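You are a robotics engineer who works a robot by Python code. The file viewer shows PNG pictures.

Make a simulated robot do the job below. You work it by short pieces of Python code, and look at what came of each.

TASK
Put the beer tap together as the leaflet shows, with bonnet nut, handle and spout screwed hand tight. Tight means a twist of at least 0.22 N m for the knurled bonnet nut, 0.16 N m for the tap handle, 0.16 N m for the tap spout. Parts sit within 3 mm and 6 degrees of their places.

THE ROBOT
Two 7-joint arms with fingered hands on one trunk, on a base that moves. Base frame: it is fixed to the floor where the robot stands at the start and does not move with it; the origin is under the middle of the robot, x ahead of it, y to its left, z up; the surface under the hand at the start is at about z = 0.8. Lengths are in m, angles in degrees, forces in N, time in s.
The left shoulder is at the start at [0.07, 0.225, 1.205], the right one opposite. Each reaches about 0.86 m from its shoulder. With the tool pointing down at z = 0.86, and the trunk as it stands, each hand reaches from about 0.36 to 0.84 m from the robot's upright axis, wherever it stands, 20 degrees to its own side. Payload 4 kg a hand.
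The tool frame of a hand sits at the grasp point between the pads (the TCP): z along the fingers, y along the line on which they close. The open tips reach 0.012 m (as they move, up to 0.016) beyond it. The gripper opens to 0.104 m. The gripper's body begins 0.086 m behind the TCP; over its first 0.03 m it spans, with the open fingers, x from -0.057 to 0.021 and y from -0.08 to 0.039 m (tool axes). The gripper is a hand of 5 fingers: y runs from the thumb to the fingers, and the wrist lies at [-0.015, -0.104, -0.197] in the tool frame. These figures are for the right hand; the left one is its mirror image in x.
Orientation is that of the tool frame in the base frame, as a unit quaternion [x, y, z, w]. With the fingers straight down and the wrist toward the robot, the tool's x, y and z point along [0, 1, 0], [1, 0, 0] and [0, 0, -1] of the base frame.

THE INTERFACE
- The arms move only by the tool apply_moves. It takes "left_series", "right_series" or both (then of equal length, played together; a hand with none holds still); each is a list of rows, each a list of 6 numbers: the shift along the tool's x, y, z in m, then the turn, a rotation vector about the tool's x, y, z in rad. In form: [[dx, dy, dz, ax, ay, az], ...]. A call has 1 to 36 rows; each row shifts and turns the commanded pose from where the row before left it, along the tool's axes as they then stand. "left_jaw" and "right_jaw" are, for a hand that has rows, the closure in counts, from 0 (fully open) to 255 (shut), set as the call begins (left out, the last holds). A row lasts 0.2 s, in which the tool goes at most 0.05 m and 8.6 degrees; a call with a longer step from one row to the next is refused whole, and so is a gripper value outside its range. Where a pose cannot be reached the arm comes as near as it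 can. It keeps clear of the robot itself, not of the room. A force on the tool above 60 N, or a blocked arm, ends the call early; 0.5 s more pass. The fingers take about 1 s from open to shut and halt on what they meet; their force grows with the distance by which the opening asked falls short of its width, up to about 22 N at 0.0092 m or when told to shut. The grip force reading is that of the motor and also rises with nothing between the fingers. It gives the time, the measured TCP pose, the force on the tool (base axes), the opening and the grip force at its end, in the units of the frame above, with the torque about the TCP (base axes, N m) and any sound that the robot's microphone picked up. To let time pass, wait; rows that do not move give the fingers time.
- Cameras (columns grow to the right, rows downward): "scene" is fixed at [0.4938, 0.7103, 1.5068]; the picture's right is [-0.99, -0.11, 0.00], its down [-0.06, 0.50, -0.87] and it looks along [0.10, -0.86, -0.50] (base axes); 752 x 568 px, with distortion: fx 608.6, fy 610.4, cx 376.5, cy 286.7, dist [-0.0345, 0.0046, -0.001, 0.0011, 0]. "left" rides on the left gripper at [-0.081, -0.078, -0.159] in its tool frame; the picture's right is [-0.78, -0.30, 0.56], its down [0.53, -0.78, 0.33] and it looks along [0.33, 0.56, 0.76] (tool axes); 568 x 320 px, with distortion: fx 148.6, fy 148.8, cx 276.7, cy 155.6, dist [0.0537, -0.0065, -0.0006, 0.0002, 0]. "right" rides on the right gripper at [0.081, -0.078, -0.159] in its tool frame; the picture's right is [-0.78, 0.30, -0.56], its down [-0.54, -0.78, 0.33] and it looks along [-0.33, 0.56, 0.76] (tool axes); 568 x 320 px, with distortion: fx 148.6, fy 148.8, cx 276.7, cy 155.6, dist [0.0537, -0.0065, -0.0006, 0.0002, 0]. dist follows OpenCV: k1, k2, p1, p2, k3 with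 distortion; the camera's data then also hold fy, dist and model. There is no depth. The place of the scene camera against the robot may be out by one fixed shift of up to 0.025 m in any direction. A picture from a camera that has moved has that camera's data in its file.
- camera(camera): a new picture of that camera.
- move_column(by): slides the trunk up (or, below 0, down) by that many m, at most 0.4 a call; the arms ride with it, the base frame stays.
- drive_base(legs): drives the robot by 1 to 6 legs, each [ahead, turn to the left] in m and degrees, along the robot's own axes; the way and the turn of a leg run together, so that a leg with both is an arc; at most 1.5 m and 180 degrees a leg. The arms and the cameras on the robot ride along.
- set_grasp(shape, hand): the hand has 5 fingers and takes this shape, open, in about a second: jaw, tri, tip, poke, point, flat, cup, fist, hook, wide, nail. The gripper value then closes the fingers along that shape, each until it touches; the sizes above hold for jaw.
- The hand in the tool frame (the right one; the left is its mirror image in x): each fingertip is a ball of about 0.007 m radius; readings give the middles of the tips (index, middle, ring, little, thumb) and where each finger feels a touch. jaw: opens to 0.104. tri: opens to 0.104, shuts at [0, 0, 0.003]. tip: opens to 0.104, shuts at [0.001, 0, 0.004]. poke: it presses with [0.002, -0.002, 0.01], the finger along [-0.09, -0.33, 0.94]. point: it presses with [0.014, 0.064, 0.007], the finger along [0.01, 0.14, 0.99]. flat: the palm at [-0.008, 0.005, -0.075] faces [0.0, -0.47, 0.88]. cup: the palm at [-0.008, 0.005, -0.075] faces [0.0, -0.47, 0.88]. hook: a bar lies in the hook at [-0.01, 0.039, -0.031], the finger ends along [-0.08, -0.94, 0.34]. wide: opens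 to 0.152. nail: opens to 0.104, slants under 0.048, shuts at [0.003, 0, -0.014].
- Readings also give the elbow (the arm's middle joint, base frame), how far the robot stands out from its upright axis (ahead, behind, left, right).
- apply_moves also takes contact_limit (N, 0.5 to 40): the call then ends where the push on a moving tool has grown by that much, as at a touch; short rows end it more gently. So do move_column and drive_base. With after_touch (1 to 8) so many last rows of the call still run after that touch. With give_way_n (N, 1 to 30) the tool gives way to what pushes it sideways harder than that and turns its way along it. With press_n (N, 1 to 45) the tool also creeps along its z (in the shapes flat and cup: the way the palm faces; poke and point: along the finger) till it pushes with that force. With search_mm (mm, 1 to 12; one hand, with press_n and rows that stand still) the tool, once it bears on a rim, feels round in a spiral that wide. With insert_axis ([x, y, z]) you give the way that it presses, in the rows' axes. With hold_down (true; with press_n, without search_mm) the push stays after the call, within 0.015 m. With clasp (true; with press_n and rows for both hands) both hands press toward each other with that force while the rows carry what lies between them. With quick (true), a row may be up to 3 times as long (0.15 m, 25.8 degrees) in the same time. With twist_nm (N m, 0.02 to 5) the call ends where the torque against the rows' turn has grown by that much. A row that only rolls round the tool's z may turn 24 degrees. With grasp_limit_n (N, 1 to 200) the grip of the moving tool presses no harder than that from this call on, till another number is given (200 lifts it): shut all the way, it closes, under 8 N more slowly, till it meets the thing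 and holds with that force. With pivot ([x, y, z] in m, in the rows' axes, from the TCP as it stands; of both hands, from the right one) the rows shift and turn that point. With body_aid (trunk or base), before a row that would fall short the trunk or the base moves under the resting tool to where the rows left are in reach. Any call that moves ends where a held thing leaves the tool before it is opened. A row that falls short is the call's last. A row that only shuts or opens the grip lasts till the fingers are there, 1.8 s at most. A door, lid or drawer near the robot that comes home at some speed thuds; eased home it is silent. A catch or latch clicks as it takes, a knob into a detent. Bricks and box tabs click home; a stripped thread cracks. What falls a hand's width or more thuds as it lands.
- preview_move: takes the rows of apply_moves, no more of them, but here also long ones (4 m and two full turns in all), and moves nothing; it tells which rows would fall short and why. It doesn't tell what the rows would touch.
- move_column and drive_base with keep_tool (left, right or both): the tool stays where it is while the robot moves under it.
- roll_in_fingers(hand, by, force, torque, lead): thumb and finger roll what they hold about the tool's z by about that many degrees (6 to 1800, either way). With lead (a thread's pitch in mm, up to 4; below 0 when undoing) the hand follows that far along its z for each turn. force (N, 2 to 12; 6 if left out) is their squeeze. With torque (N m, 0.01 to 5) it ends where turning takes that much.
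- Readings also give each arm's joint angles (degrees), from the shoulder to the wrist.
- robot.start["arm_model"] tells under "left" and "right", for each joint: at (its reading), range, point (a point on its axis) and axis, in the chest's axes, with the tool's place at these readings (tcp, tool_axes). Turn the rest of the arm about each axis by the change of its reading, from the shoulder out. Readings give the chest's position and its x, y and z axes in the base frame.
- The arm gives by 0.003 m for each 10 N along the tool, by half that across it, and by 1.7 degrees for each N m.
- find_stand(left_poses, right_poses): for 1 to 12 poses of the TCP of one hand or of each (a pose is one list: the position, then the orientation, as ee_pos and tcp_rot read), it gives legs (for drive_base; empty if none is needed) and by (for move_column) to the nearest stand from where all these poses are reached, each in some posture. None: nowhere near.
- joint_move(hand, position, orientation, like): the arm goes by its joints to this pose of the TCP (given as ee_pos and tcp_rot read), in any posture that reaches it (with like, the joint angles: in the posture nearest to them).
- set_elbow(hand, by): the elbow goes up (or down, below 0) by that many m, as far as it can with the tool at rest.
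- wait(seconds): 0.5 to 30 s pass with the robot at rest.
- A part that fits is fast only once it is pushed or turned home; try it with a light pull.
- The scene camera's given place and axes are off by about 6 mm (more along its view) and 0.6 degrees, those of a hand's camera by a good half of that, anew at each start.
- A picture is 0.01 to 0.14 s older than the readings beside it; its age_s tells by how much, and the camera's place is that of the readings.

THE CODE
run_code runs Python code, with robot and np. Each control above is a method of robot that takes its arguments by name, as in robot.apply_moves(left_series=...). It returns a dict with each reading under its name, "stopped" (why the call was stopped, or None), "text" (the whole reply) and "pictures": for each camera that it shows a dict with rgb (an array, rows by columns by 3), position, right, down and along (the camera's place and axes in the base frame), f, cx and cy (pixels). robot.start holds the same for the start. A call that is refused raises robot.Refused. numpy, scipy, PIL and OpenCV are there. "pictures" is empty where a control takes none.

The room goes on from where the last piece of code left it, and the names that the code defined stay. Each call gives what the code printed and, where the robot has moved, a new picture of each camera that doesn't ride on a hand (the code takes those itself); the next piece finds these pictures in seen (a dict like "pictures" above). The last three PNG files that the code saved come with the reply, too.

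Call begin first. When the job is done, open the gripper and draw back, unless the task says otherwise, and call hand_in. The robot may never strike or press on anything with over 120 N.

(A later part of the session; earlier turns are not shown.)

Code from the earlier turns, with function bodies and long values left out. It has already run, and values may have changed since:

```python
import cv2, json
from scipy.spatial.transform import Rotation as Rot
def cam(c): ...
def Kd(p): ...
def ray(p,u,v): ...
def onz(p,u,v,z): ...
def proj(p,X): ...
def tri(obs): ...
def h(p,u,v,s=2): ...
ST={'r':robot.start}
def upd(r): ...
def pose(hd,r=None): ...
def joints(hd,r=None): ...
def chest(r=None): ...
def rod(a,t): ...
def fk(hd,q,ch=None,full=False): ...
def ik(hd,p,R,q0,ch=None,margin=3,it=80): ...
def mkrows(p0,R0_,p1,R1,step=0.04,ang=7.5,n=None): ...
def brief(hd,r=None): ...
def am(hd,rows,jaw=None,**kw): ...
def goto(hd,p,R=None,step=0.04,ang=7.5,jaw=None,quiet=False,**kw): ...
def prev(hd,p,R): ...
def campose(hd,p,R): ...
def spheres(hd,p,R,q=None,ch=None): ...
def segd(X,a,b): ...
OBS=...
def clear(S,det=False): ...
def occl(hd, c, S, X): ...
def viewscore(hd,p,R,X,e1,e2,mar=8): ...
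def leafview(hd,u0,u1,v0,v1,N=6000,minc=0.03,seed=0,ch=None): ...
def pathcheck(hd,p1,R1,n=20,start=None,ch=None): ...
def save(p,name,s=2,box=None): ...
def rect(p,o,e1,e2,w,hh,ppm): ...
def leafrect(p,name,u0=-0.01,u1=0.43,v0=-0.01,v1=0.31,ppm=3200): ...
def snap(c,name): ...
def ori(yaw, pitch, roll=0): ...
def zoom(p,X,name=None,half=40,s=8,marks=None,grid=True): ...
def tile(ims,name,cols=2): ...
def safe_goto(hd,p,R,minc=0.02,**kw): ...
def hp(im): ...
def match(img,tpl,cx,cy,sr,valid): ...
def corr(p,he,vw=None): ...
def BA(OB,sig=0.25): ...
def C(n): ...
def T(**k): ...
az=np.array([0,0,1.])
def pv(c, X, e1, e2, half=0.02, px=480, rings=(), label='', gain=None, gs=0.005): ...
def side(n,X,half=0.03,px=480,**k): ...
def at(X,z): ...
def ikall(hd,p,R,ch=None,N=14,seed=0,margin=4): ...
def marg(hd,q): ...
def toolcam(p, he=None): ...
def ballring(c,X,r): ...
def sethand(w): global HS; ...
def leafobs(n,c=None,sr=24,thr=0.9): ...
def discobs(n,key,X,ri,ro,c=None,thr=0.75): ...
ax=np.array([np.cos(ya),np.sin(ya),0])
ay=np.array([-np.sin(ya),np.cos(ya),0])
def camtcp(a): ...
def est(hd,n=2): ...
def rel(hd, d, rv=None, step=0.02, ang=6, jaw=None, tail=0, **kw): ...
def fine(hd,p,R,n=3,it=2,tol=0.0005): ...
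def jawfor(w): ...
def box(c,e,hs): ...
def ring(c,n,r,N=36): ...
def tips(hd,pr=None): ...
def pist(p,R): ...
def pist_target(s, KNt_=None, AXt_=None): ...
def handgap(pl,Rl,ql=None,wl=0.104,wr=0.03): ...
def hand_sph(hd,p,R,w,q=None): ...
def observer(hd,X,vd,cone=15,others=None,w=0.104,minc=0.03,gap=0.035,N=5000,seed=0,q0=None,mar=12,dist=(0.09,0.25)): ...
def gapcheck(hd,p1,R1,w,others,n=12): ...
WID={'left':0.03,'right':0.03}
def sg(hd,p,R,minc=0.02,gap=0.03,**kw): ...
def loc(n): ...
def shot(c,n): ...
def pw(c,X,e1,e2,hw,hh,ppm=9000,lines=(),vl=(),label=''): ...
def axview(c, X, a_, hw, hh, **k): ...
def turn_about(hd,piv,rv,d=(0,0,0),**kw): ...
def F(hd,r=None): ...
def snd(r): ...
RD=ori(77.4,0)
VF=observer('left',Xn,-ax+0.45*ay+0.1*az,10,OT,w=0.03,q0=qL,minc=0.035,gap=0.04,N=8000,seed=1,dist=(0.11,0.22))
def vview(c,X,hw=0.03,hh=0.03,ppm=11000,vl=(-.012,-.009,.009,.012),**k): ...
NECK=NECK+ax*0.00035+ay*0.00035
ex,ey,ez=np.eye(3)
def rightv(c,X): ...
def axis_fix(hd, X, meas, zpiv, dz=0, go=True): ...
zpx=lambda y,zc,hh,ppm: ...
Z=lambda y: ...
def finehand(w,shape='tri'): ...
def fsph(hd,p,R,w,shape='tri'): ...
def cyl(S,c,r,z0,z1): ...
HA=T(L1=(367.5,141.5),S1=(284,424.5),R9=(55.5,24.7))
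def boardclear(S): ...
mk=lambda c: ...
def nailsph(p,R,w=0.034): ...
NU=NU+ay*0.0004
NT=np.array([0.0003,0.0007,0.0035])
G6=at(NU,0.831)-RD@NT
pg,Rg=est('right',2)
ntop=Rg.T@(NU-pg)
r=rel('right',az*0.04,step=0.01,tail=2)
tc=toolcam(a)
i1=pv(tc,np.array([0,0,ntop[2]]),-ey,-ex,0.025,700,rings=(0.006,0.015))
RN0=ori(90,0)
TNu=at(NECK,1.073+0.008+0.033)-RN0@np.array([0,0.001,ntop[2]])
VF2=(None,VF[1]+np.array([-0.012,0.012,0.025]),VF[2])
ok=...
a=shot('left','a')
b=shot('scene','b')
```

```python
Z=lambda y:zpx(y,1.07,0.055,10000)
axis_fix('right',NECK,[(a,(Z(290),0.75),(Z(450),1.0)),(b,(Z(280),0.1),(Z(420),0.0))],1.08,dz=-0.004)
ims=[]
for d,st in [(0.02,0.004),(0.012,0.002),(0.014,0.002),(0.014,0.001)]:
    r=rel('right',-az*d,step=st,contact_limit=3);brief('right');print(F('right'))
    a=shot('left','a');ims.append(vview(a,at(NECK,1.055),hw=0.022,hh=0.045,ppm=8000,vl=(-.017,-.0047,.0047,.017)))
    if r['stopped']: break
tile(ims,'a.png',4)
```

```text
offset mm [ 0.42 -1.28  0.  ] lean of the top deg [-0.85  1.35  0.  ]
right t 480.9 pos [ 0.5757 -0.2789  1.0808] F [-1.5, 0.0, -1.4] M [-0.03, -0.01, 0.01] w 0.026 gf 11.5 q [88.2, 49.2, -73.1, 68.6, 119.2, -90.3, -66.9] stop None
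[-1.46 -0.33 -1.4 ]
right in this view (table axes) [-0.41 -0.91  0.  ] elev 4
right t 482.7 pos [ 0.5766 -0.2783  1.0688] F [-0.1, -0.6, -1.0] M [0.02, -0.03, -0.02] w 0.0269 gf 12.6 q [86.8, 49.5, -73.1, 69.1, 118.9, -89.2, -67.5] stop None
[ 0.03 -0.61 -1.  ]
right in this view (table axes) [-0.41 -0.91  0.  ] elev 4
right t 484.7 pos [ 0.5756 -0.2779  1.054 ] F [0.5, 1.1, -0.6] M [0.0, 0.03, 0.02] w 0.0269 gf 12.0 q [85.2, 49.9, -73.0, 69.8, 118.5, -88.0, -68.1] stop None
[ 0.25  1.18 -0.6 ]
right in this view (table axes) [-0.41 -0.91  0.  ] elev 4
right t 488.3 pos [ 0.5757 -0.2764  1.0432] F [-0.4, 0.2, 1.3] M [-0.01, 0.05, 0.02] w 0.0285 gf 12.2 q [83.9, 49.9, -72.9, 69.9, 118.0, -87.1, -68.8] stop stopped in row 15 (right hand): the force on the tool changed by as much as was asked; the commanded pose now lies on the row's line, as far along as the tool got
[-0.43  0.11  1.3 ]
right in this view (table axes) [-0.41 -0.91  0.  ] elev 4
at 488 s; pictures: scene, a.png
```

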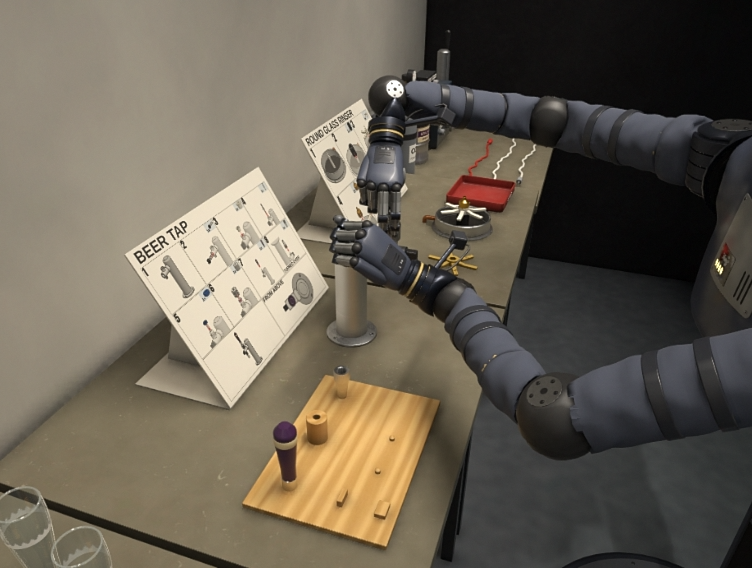

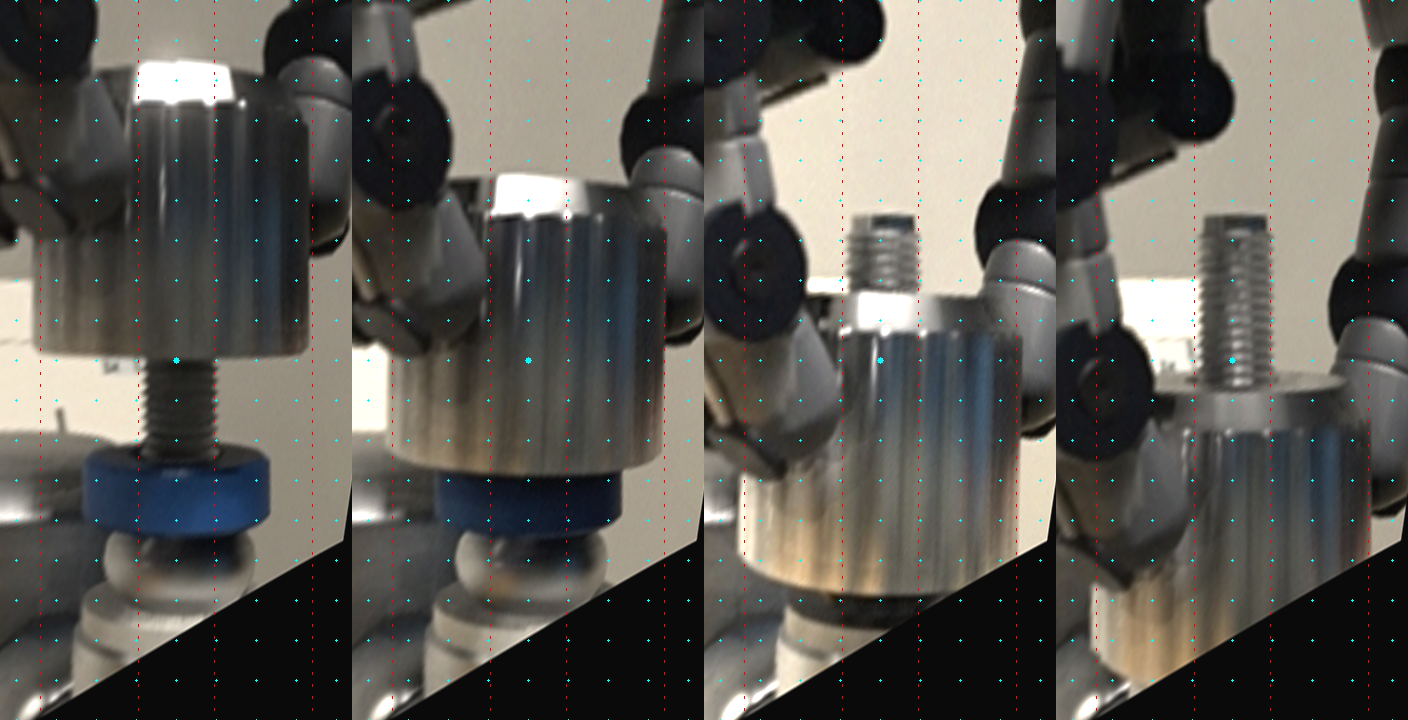

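```python
sg('left',VF[1]+np.array([-0.012,0.012,-0.003]),VF[2],step=0.015,quiet=True)
def twist(hd,deg,axisX,step=12,lead=0.0,piv=None,tail=0,jaw=None,pr=None,**kw):
    # deg>0: clockwise seen from above, about the vertical through axisX; lead: sink per turn
    p,R=pr or pose(hd);n=int(np.ceil(abs(deg)/step));u=R.T@(-az)
    if piv is None: piv=R.T@(at(axisX,p[2])-p)
    row=[float(x) for x in np.r_[u*lead*deg/360/n,u*np.radians(deg)/n]]
    return am(hd,[row]*n+[[0.]*6]*tail,jaw,pivot=[float(x) for x in piv],**kw)
def yawof(hd='right'):
    R=pose(hd)[1];return round(np.degrees(np.arctan2(R[1,1],R[0,1])),1)
def nutview(): return vview(shot('left','a'),at(NECK,1.04),hw=0.022,hh=0.04,ppm=8000,vl=(-.017,.017))
ims=[nutview()]
pr=est('right',3);PIV=pr[1].T@(at(NECK,pr[0][2])-pr[0]);print('pivot',PIV,yawof())
print(robot.preview_move(right_series=[[0,0,0,0,0,np.radians(8)]]*17)['text'][:200])
for k in range(2):
    r=twist('right',60,NECK,step=8,piv=PIV,press_n=3,twist_nm=0.15);brief('right');print(yawof(),F('right'),snd(r))
    ims.append(nutview())
    if r['stopped']: break
tile(ims,'a.png',4)
```

```text
right in this view (table axes) [-0.41 -0.91  0.  ] elev -2
pivot [0.0012 0.0013 0.    ] 90.1
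every row is in reach
right fingertips at the last pose, as now bent (base frame): [[0.596, -0.286, 1.039], [0.583, -0.297, 1.04], [0.555, -0.293, 1.109], [0.545, -0.3, 1.114], [0.56, -0.261, 1.041]]
right t 492.3 pos [ 0.5742 -0.2771  1.0434] F [-0.4, 0.9, 2.5] M [-0.02, -0.01, 0.04] w 0.0283 gf 12.0 q [84.3, 64.0, -76.8, 101.2, 84.6, -60.6, 8.0] stop None
29.8 [-0.59  0.79  2.5 ] []
right in this view (table axes) [-0.41 -0.91  0.  ] elev -2
right t 494.3 pos [ 0.5726 -0.2751  1.0431] F [1.4, -0.5, 1.2] M [0.0, -0.01, 0.03] w 0.0267 gf 12.5 q [85.9, 53.5, -78.6, 109.6, 52.1, -93.8, 81.9] stop None
-30.1 [ 1.48 -0.18  1.2 ] []
right in this view (table axes) [-0.41 -0.91  0.  ] elev -2
at 494 s; pictures: scene, a.png
```

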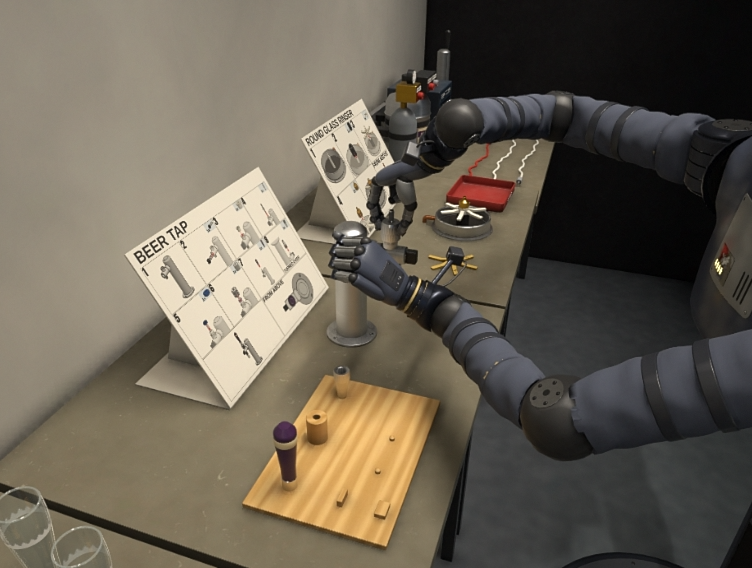

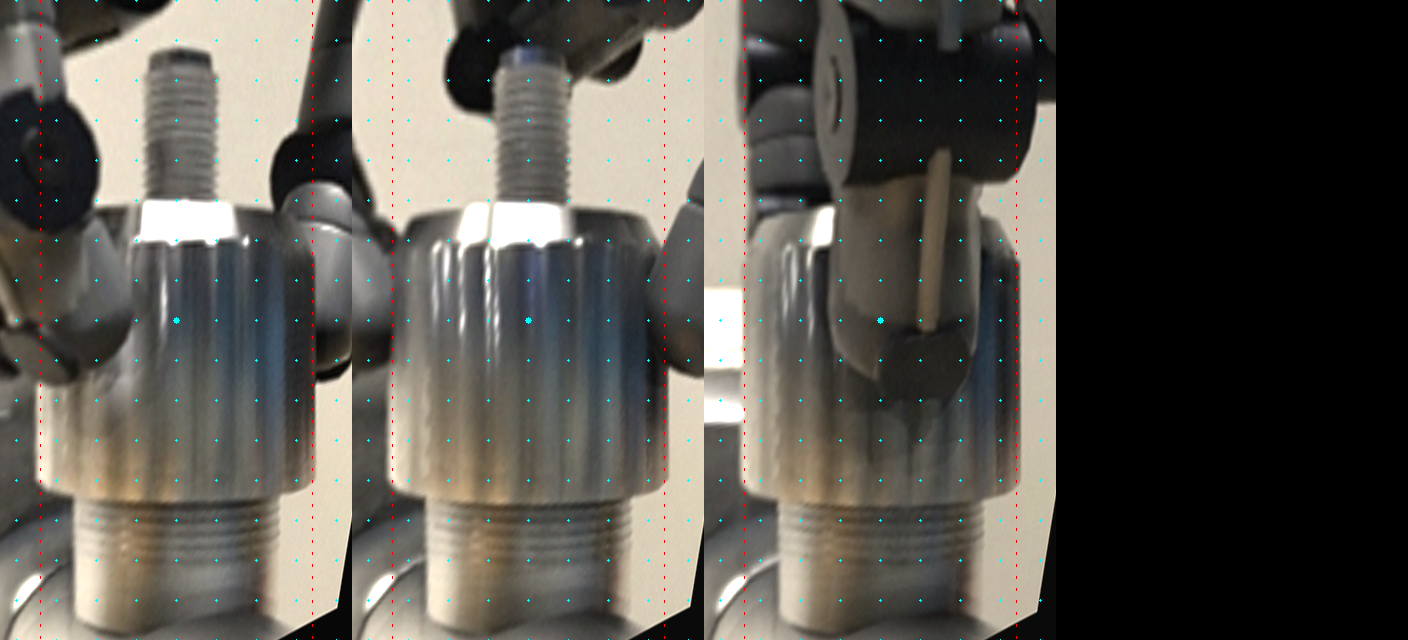

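```python
def Mz(hd='right',n=3):
    out=[]
    for i in range(n): r=upd(robot.wait(seconds=0.5));out.append(r[hd+'_moment'])
    return np.mean(out,0).round(3)
NT=np.array([0.0006,0.0009,0.0])
def regrip(zt,yaw0,wopen,wpre,force,NT=NT):
    am('right',[[0]*6]*2,jaw=jawfor(wopen))
    R=ori(yaw0,0);p=at(NECK,zt)-R@NT
    back=yaw0-yawof()
    twist('right',-back,NECK,step=8.4,piv=NT)
    goto('right',p,R,quiet=True);fine_q('right',p,R)
    am('right',[[0]*6]*2,jaw=jawfor(wpre))
    am('right',[[0]*6]*6,jaw=255,grasp_limit_n=force)
def fine_q(hd,p,R):
    p0,R0_=est(hd,2);d=p-p0;rv=Rot.from_matrix(R@R0_.T).as_rotvec()
    if np.linalg.norm(d)>0.0006: rel(hd,d,rv)
def nut_bottom(im):
    g=im.astype(float).sum(2);col=g[430:600,196:260].mean(1);d=np.diff(cv2.GaussianBlur(col.reshape(-1,1),(0,0),1.5).ravel());return 430+int(np.argmin(d))
ims=[];total=120
for k in range(4):
    regrip(1.0425-total/360*0.0015,90,0.046,0.038,12)
    f0=F('right');y0=yawof()
    r=twist('right',120,NECK,step=8,piv=NT,press_n=3,twist_nm=0.15);total+=y0-yawof()
    im=nutview();ims.append(im);print(k,'total',round(total),'F0',f0,'F',F('right'),'M',r['right_moment'],'z',pose('right')[0][2],'bottom px',nut_bottom(im),snd(r))
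    if r['stopped']: break
tile(ims,'a.png',4)
```

```text
right in this view (table axes) [-0.41 -0.91  0.  ] elev -2
0 total 240 F0 [-0.17  0.58  0.  ] F [ 1.26 -1.05  2.3 ] M [0.01, 0.02, 0.03] z 1.0407 bottom px 513 []
right in this view (table axes) [-0.41 -0.91  0.  ] elev -2
1 total 360 F0 [-0.08  0.29  0.07] F [ 0.99 -1.21  2.3 ] M [0.02, 0.01, 0.04] z 1.0418 bottom px 517 []
right in this view (table axes) [-0.41 -0.91  0.  ] elev -2
2 total 480 F0 [0.32 0.7  0.02] F [0.86 1.22 3.1 ] M [0.0, 0.03, 0.0] z 1.0407 bottom px 521 []
right in this view (table axes) [-0.41 -0.91  0.  ] elev -2
3 total 601 F0 [0.05 0.16 0.11] F [-0.21  0.47  2.6 ] M [0.03, 0.0, 0.04] z 1.0393 bottom px 527 []
at 548 s; pictures: scene, a.png
```

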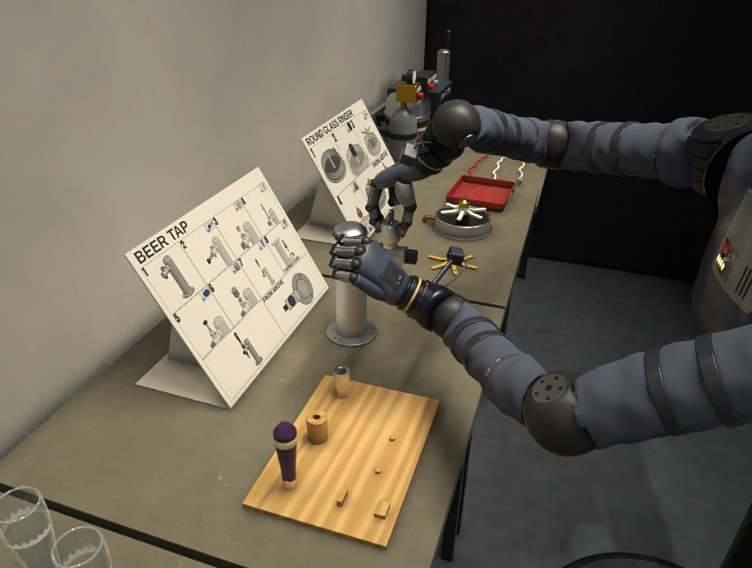

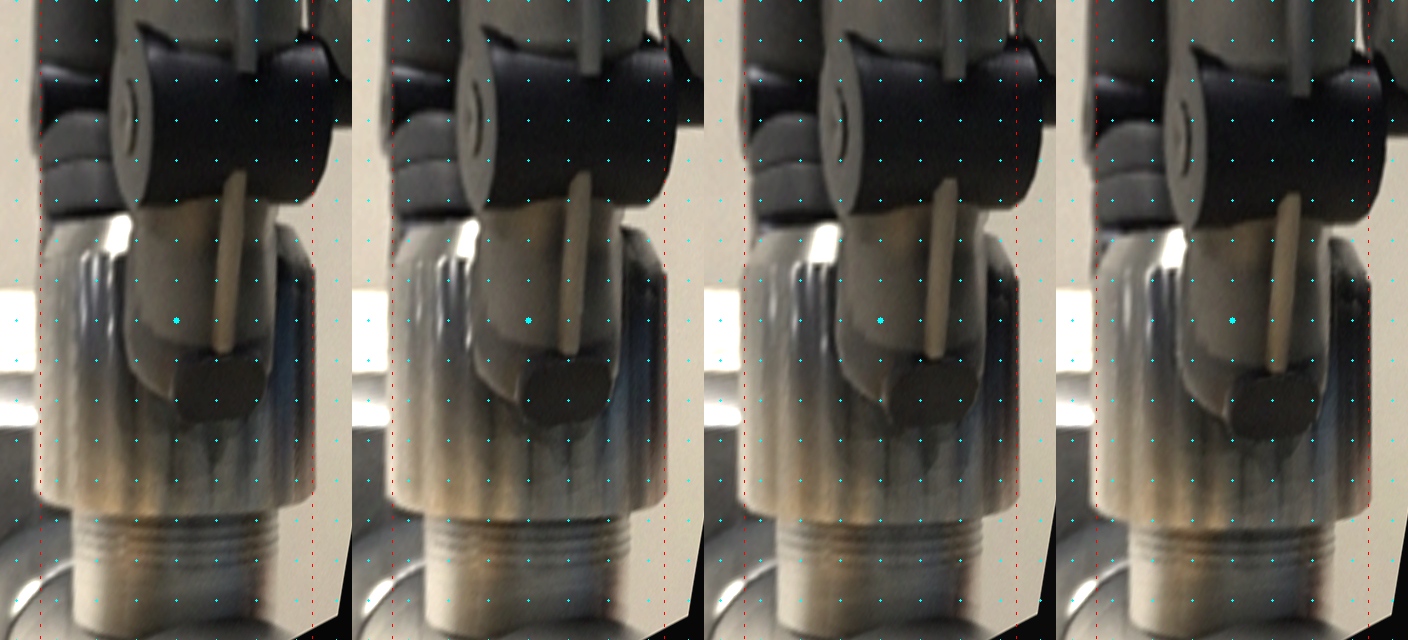

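```python
ims=[]
for k in range(8):
    regrip(1.0425-total/360*0.0015,90,0.046,0.038,16)
    f0=F('right');y0=yawof()
    r=twist('right',120,NECK,step=6,piv=NT,press_n=2,twist_nm=0.15);total+=y0-yawof()
    im=nutview();ims.append(im);print(k,'total',round(total),'F0',f0,'F',F('right'),'M',r['right_moment'],'z',pose('right')[0][2],'bottom px',nut_bottom(im),snd(r))
    if r['stopped']: break
print(yawof(),Mz(),ST['r']['right_grip_force'])
tile(ims[-4:],'a.png',4)
```

```text
right in this view (table axes) [-0.41 -0.91  0.  ] elev -2
0 total 721 F0 [0.37 0.64 0.07] F [ 4.14 -0.2   0.9 ] M [-0.02, -0.02, 0.01] z 1.0391 bottom px 526 []
right in this view (table axes) [-0.41 -0.91  0.  ] elev -2
1 total 841 F0 [ 0.2  -0.12 -0.1 ] F [ 1.42 -0.4   1.7 ] M [0.01, -0.01, 0.02] z 1.04 bottom px 531 []
right in this view (table axes) [-0.41 -0.91  0.  ] elev -2
2 total 961 F0 [-0.3   0.24  0.16] F [ 0.35 -0.64  2.2 ] M [0.01, 0.02, 0.02] z 1.0378 bottom px 540 []
right in this view (table axes) [-0.4  -0.91  0.  ] elev -2
3 total 1081 F0 [-0.13  0.57  0.1 ] F [ 0.15 -3.86  2.7 ] M [0.02, 0.02, 0.01] z 1.0369 bottom px 544 []
right in this view (table axes) [-0.41 -0.91  0.  ] elev -2
4 total 1201 F0 [-0.15  0.1  -0.11] F [0.32 1.3  2.7 ] M [0.05, -0.01, 0.05] z 1.0391 bottom px 548 []
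right in this view (table axes) [-0.4  -0.91  0.  ] elev -2
5 total 1321 F0 [ 0.22 -0.73  0.26] F [ 1.26 -1.97  1.7 ] M [-0.01, -0.01, 0.05] z 1.0368 bottom px 553 []
right in this view (table axes) [-0.41 -0.91  0.  ] elev -2
6 total 1408 F0 [ 0.49 -0.74  0.04] F [ 0.56 -2.03  1.  ] M [0.01, 0.04, 0.12] z 1.0356 bottom px 555 ['stopped in row 15 (right hand): the torque grew by the amount asked; the commanded pose is now the measured one']
3.7 [ 0.017 -0.01   0.127] 15.6
at 653 s; pictures: scene, a.png
```

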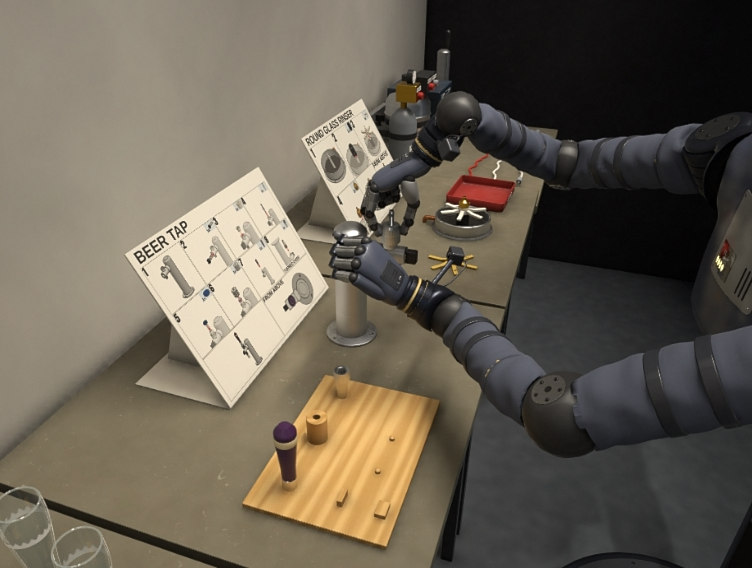

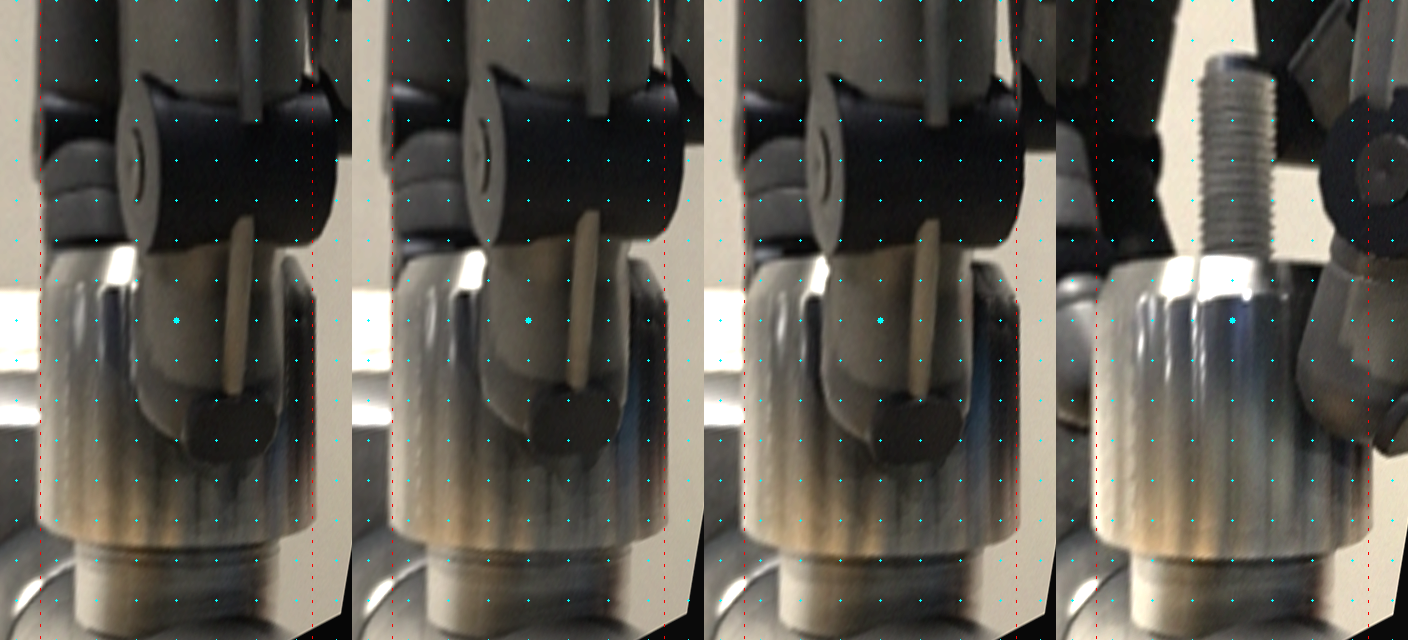

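```python
regrip(1.0365,70,0.046,0.038,200)
m0=Mz(n=4);print('zero',m0,F('right'),ST['r']['right_grip_force'])
for k in range(16):
    r=twist('right',3,NECK,step=1.5,piv=NT,lead=0.0015);m=Mz(n=3)
    print(k,yawof(),m,F('right'),snd(r),np.array(ST['r']['right_touch'][4]))
    if m[2]>0.31: break
print(Mz(n=6))
tile([nutview()],'a.png',1)
```

```text
zero [ 0.025 -0.015 -0.045] [ 1.21 -0.46 -0.05] 21.8
0 67.2 [-0.037  0.023  0.047] [-0.87 -2.06 -0.11] [] [-0.0015 -0.0162  0.003 ]
1 64.1 [-0.003  0.04   0.167] [-0.79 -2.29 -0.06] [] [-0.0009 -0.0153  0.0027]
2 61.3 [-0.04   0.053  0.173] [-0.16 -0.51 -0.33] [] [ 0.0001 -0.0152  0.0038]
3 58.2 [-0.017  0.037  0.163] [-0.51 -2.28  0.37] [] [ 0.     -0.0164  0.0026]
4 55.1 [-0.023  0.     0.117] [ 0.84 -1.98  0.11] [] [ 0.     -0.0171  0.0036]
5 52.3 [-0.003  0.017  0.21 ] [-0.18 -2.15 -0.17] [] [ 0.0002 -0.0162  0.0034]
6 49.3 [ 0.007 -0.003  0.207] [ 1.42 -0.16  0.05] [] [ 0.0002 -0.016   0.0031]
7 46.1 [ 0.017 -0.033  0.217] [ 3.07 -0.93 -0.2 ] [] [ 0.001  -0.016   0.0028]
8 43.3 [-0.01  -0.01   0.217] [ 2.14 -0.69  0.35] [] [ 0.0002 -0.0156  0.0032]
9 40.4 [ 0.    -0.033  0.223] [ 3.11 -1.52 -0.27] [] [ 0.     -0.0158  0.003 ]
10 37.3 [-0.01  -0.007  0.27 ] [ 1.94 -2.11 -0.24] [] [ 0.0006 -0.0167  0.0028]
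11 34.4 [-0.01  0.    0.29] [ 2.34 -1.82  0.  ] [] [-0.0003 -0.0163  0.0031]
12 31.3 [0.003 0.007 0.297] [ 1.44 -2.47  0.19] [] [ 0.     -0.0154  0.0031]
13 28.4 [-0.023  0.02   0.287] [ 0.62 -1.94  0.38] [] [-0.0001 -0.0162  0.0027]
14 25.3 [-0.01  -0.013  0.293] [ 0.05 -2.18  0.02] [] [ 0.     -0.0169  0.0028]
15 22.7 [ 0.017 -0.04   0.313] [ 1.74 -0.67  0.07] [] [ 0.     -0.0157  0.0032]
[-0.012  0.003  0.28 ]
right in this view (table axes) [-0.41 -0.91  0.  ] elev -2
at 703 s; pictures: scene, a.png
```

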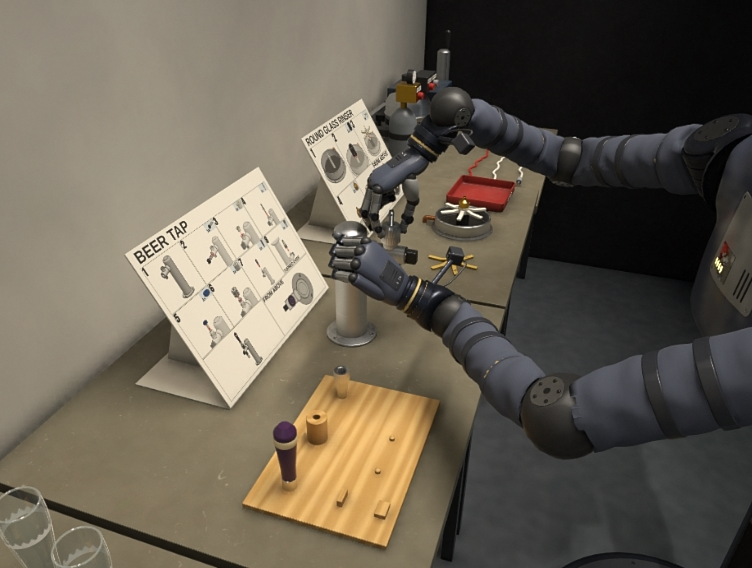

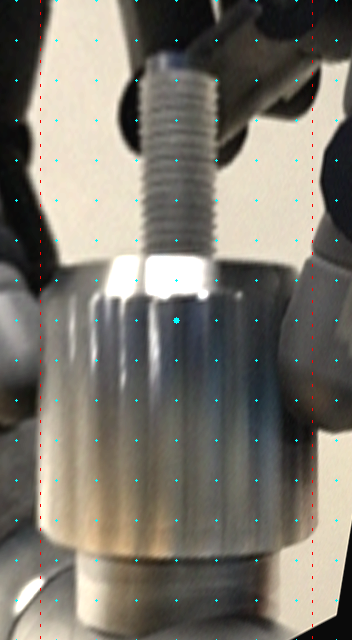

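```python
r=twist('right',8,NECK,step=1.5,piv=NT,lead=0.0015);print(yawof(),Mz(n=6),snd(r))
am('right',[[0]*6]*3,jaw=jawfor(0.05));print('free',Mz(n=6),F('right'))
rel('right',az*0.06,step=0.008);WID['right']=0.05
a=shot('left','a');b=shot('scene','b')
tile([vview(c,NECK+az*0.02,hw=0.025,hh=0.04,ppm=10000,vl=(-.017,-.0047,.0047,.017)) for c in (a,b)],'a.png')
tile([vview(C(n),at(HA,0.87),hw=0.02,hh=0.065,ppm=7000,vl=(-.0155,-.0105,.0105,.0155),label=n) for n in ['L8','L2','lv77','R13','S1']],'b.png',5)
```

```text
14.7 [ 0.013 -0.005  0.405] []
free [-0.008  0.01   0.013] [-0.12  0.    0.15]
right in this view (table axes) [-0.41 -0.91  0.  ] elev -3
right in this view (table axes) [-0.96 -0.3   0.  ] elev 25
right in this view (table axes) [ 0.61 -0.79  0.  ] elev 7
right in this view (table axes) [-0.03 -1.    0.  ] elev 26
right in this view (table axes) [ 0.33 -0.94  0.  ] elev 30
right in this view (table axes) [ 0.84 -0.54  0.  ] elev 27
right in this view (table axes) [-0.87 -0.5   0.  ] elev 45
at 714 s; pictures: scene, a.png, b.png
```

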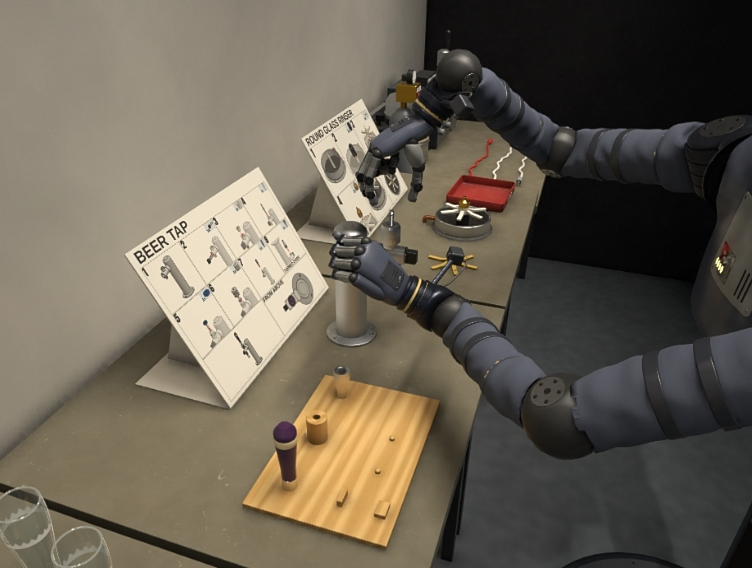

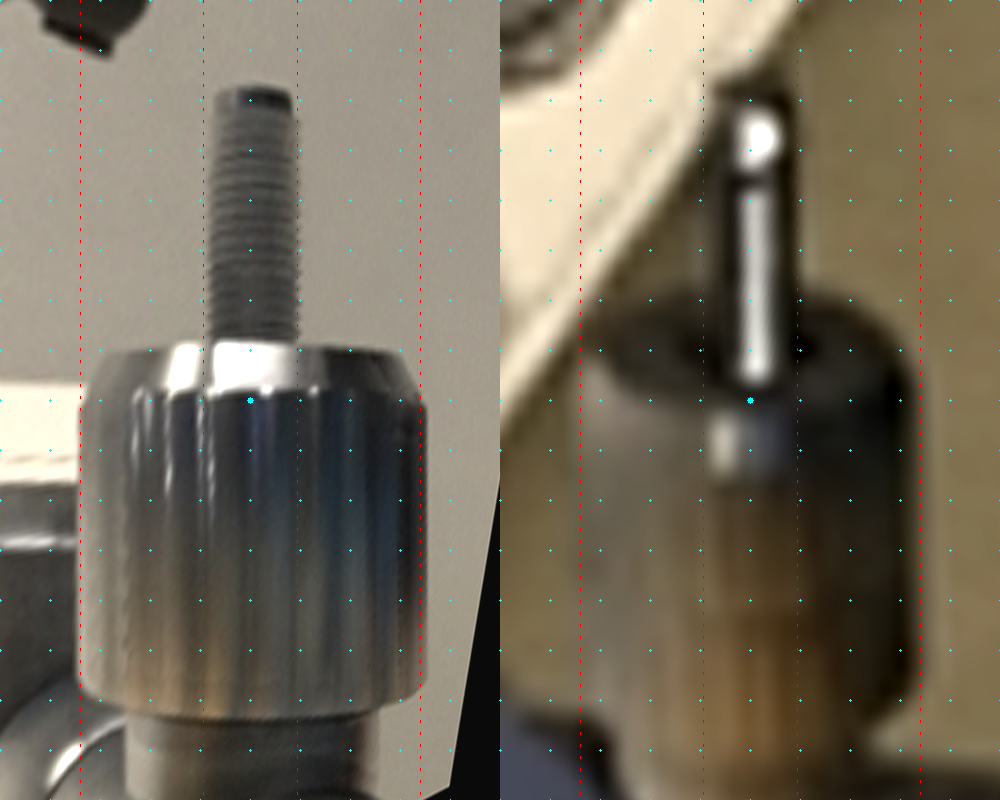

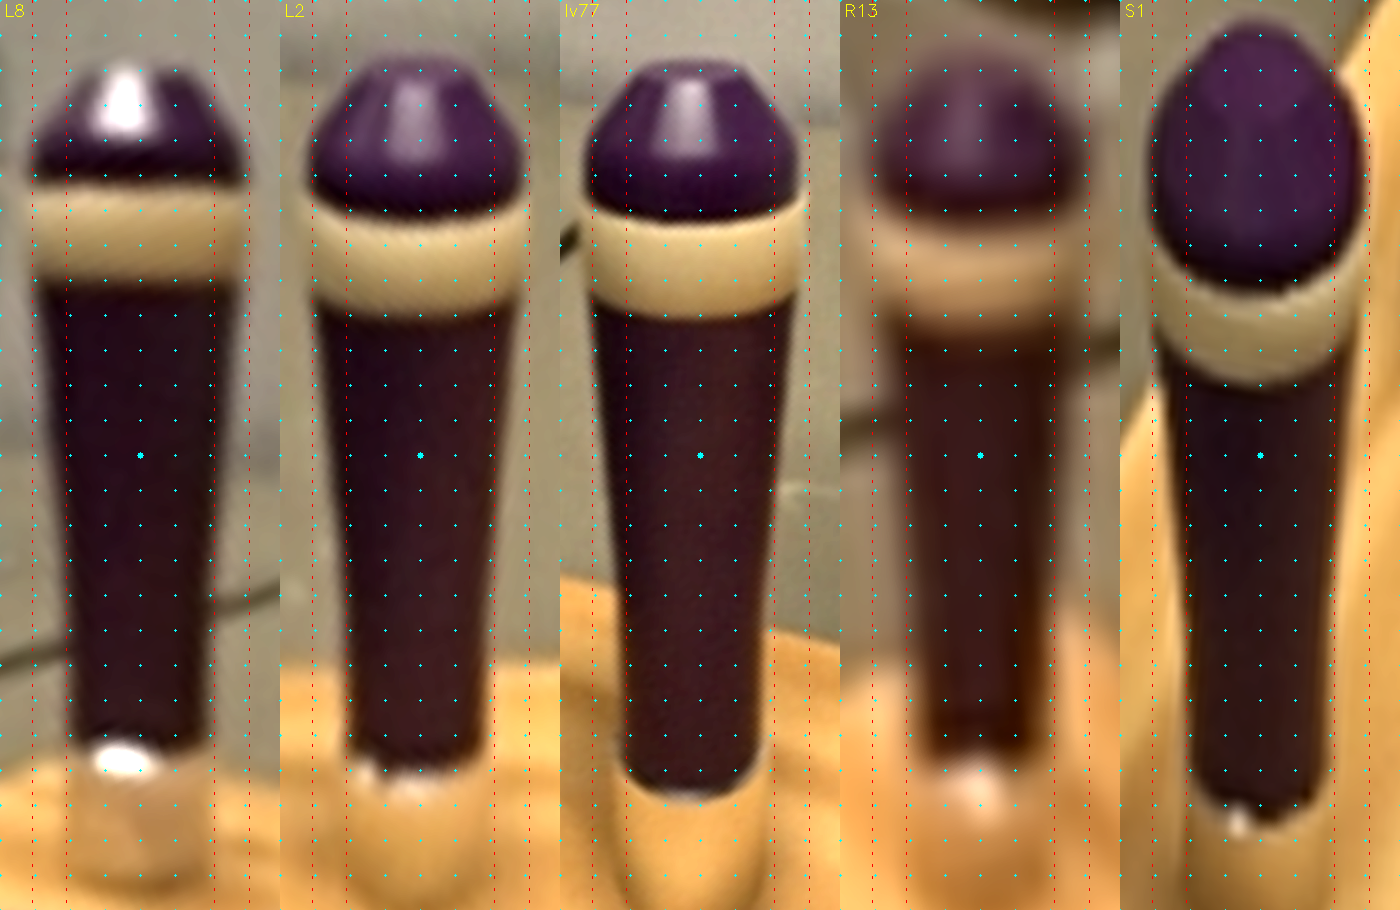

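```python
HA=HA+ay*0.0006
OBS['neck']=(NECK-az*0.03,NECK+az*0.012,0.02)
for y_ in [77,55,35,15]:
    R=ori(y_,0);s=ikall('right',at(HA,0.9065),R,N=6);print('pick',y_,max([(round(marg('right',q)),q.round().tolist()) for q in s]) if s else None)
for dz in [0,0.1]:
    ch=(np.array([0,0,1.2055+dz]),np.eye(3));q=joints('right')
    for y_ in [15,50,90,50,15,-30]:
        q,e=ik('right',at(NECK,1.175),ori(y_,0),q,ch,margin=2);print(dz,y_,round(e,4),q.round())
```

```text
pick 77 None
pick 55 (18, [85.0, -5.0, -106.0, 38.0, 111.0, -41.0, -19.0])
pick 35 (9, [72.0, -4.0, -75.0, 48.0, -124.0, 54.0, -163.0])
pick 15 (17, [75.0, -6.0, -82.0, 49.0, -133.0, 60.0, -133.0])
0 15 0.0002 [ 75.  47. -37.  98.  67. -99.  21.]
0 50 0.0 [ 76.  45. -34.  85.  85. -99. -17.]
0 90 0.0 [  84.   37.  -39.   63.   98. -113.  -57.]
0 50 0.0 [ 78.  47. -38.  85.  88. -96. -17.]
0 15 0.0 [ 79.  50. -42.  98.  70. -96.  22.]
0 -30 0.0 [  88.   45.  -57.  101.   54. -113.   67.]
0.1 15 0.0 [ 61.  52. -38. 105.  63. -87.  22.]
0.1 50 0.0 [ 62.  51. -36.  91.  84. -86. -19.]
0.1 90 0.0 [  70.   41.  -39.   70.   97. -104.  -62.]
0.1 50 0.0 [ 63.  51. -38.  91.  85. -85. -19.]
0.1 15 0.0 [ 63.  54. -41. 105.  64. -85.  23.]
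0.1 -30 0.0001 [  68.   45.  -48.  107.   42. -109.   68.]
at 714 s; pictures: none, as the robot has not moved
```

```python
ok=sg('left',[0.62,-0.05,1.06],VF[2],step=0.035,quiet=True) and sg('left',[0.55,0.15,1.08],ori(-10,40),step=0.04,quiet=True) and sg('left',[0.50,0.44,1.0],ori(-10,25),step=0.04,quiet=True)
RH=ori(35,0);HT=np.array([0.0006,0.0008,0.0035])
G7=at(HA,0.903)-RH@HT
obh=OBS.pop('handle')
ok=ok and sg('right',[0.57,-0.27,1.14],ori(25,0),step=0.02,quiet=True) and sg('right',[0.58,-0.08,1.12],RH,step=0.035,quiet=True) and sg('right',G7+az*0.10,RH,step=0.035) and sg('right',G7+az*0.04,RH,step=0.015)
print(prev('right',G7,RH)[:200])
if ok:
    pg,Rg=fine('right',G7+az*0.04,RH,it=1)
    a=snap('right','a');tc=toolcam(a);ht=Rg.T@(HA-pg);print(ht)
    i1=pv(tc,np.array([HT[0],HT[1],ht[2]]),-ey,-ex,0.035,700,rings=(0.008,))
    i2=pv(tc,np.array([HT[0],HT[1],ht[2]+0.0155]),-ey,-ex,0.035,700,rings=(0.0155,));tile([i1,i2],'a.png',2)
```

```text
right t 724.6 pos [0.677  0.1078 1.0068] F [0.4, -0.5, 0.2] M [0.03, 0.0, -0.01] w 0.0507 gf 0.0 q [76.6, -3.9, -61.7, 52.9, 51.6, -68.2, 15.9] stop None
   err mm [-0.993  -0.9461  0.3   ] deg 0.63
right t 726.7 pos [0.6798 0.108  0.9462] F [0.7, -0.7, 0.1] M [-0.01, -0.04, 0.0] w 0.0507 gf 0.1 q [75.2, -2.5, -73.2, 50.6, 56.9, -57.7, 17.8] stop None
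   err mm [ 1.807  -0.7461 -0.3   ] deg 0.32
every row is in reach
right fingertips at the last pose, as now bent (base frame): [[0.699, 0.134, 0.902], [0.708, 0.121, 0.902], [0.686, 0.085, 0.961], [0.69, 0.074, 0.968], [0.649, 0.089, 0.903]]
fine: left over (table axes) mm [ 0.28  0.08 -0.6 ] deg [ 0.34  0.26 -0.17]
[0.0006 0.0011 0.022 ]
at 729 s; pictures: scene, a.png
```

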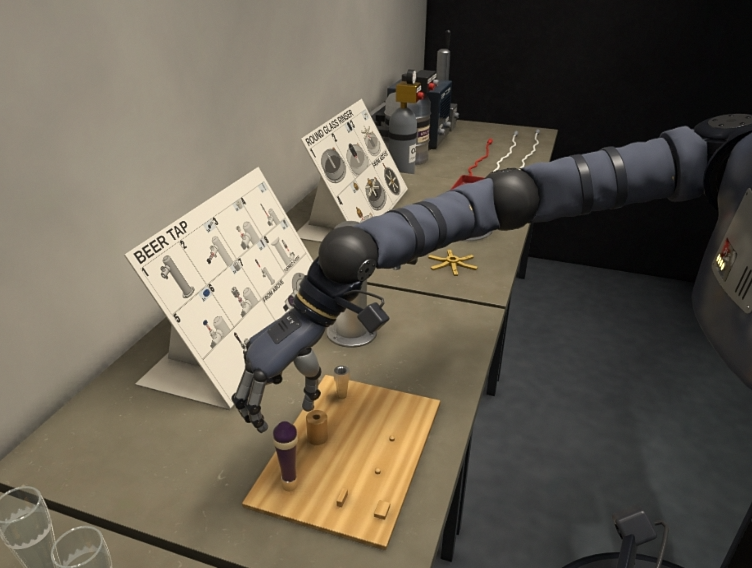

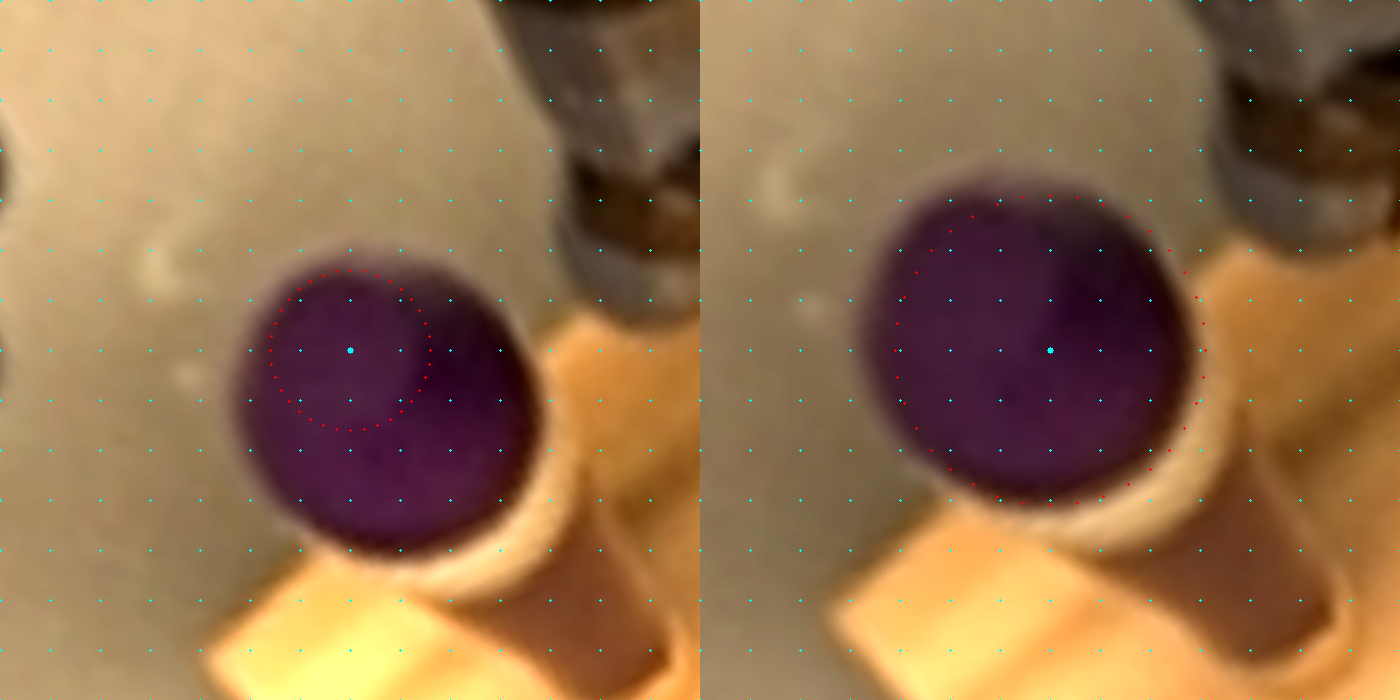

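```python
r=rel('right',-az*0.0406+RH[:,1]*0.0009,step=0.005,contact_limit=2.5);brief('right')
am('right',[[0]*6]*3,jaw=jawfor(0.038))
a=snap('right','a');tc=toolcam(a);pg,Rg=est('right',2);ht=Rg.T@(HA-pg);print(ht)
i1=pv(tc,np.array([HT[0],HT[1],ht[2]+0.0155]),-ey,-ex,0.035,700,rings=(0.0155,))
r=am('right',[[0]*6]*8,jaw=255,grasp_limit_n=3);r=am('right',[[0]*6]*6,jaw=255,grasp_limit_n=14);brief('right');print(r.get('right_touch'),r['right_fingertips'],F('right'))
a=snap('right','a');tc=toolcam(a)
i2=pv(tc,np.array([HT[0],HT[1],ht[2]+0.0155]),-ey,-ex,0.035,700,rings=(0.0155,))
r=rel('right',az*0.012,step=0.002,contact_limit=5);r=rel('right',az*0.02,step=0.005,tail=2);brief('right');print(r.get('right_touch'),F('right'))
b=shot('scene','b')
tile([i1,i2,vview(b,at(HA,0.90),hw=0.03,hh=0.07,ppm=5000,vl=(-.0105,.0105))],'a.png',2)
```

```text
right t 731.4 pos [0.6799 0.1089 0.9057] F [0.2, 0.3, 0.0] M [-0.02, 0.01, 0.0] w 0.0507 gf 0.1 q [76.3, -2.9, -84.2, 47.5, 63.4, -50.2, 19.8] stop None
[ 0.0012 -0.0003 -0.0189]
right t 736.8 pos [0.6797 0.1091 0.9056] F [0.0, 0.4, 0.3] M [0.02, 0.02, 0.01] w 0.0213 gf 13.8 q [76.3, -2.9, -84.2, 47.5, 63.4, -50.2, 19.8] stop None
[[0.0088, 0.0144, 0.0036], [-0.0066, 0.0144, 0.0032], None, None, [0.0004, -0.0139, 0.0027]] [[0.0089, 0.0179, 0.0038], [-0.0088, 0.0184, 0.0039], [-0.0256, -0.0053, -0.065], [-0.0366, -0.0049, -0.0696], [-0.0001, -0.0192, 0.0028]] [-0.31 -0.16  0.18]
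right t 740.7 pos [0.6788 0.1093 0.9382] F [0.0, 0.9, -0.4] M [0.01, -0.01, 0.01] w 0.0206 gf 14.0 q [79.7, -2.0, -84.5, 50.0, 65.6, -52.8, 20.9] stop None
[[0.0074, 0.0152, 0.004], [-0.0052, 0.0144, 0.003], None, None, [0.0001, -0.014, 0.0035]] [ 0.1  -0.32 -0.74]
right in this view (table axes) [-0.87 -0.5   0.  ] elev 44
at 741 s; pictures: scene, a.png
```

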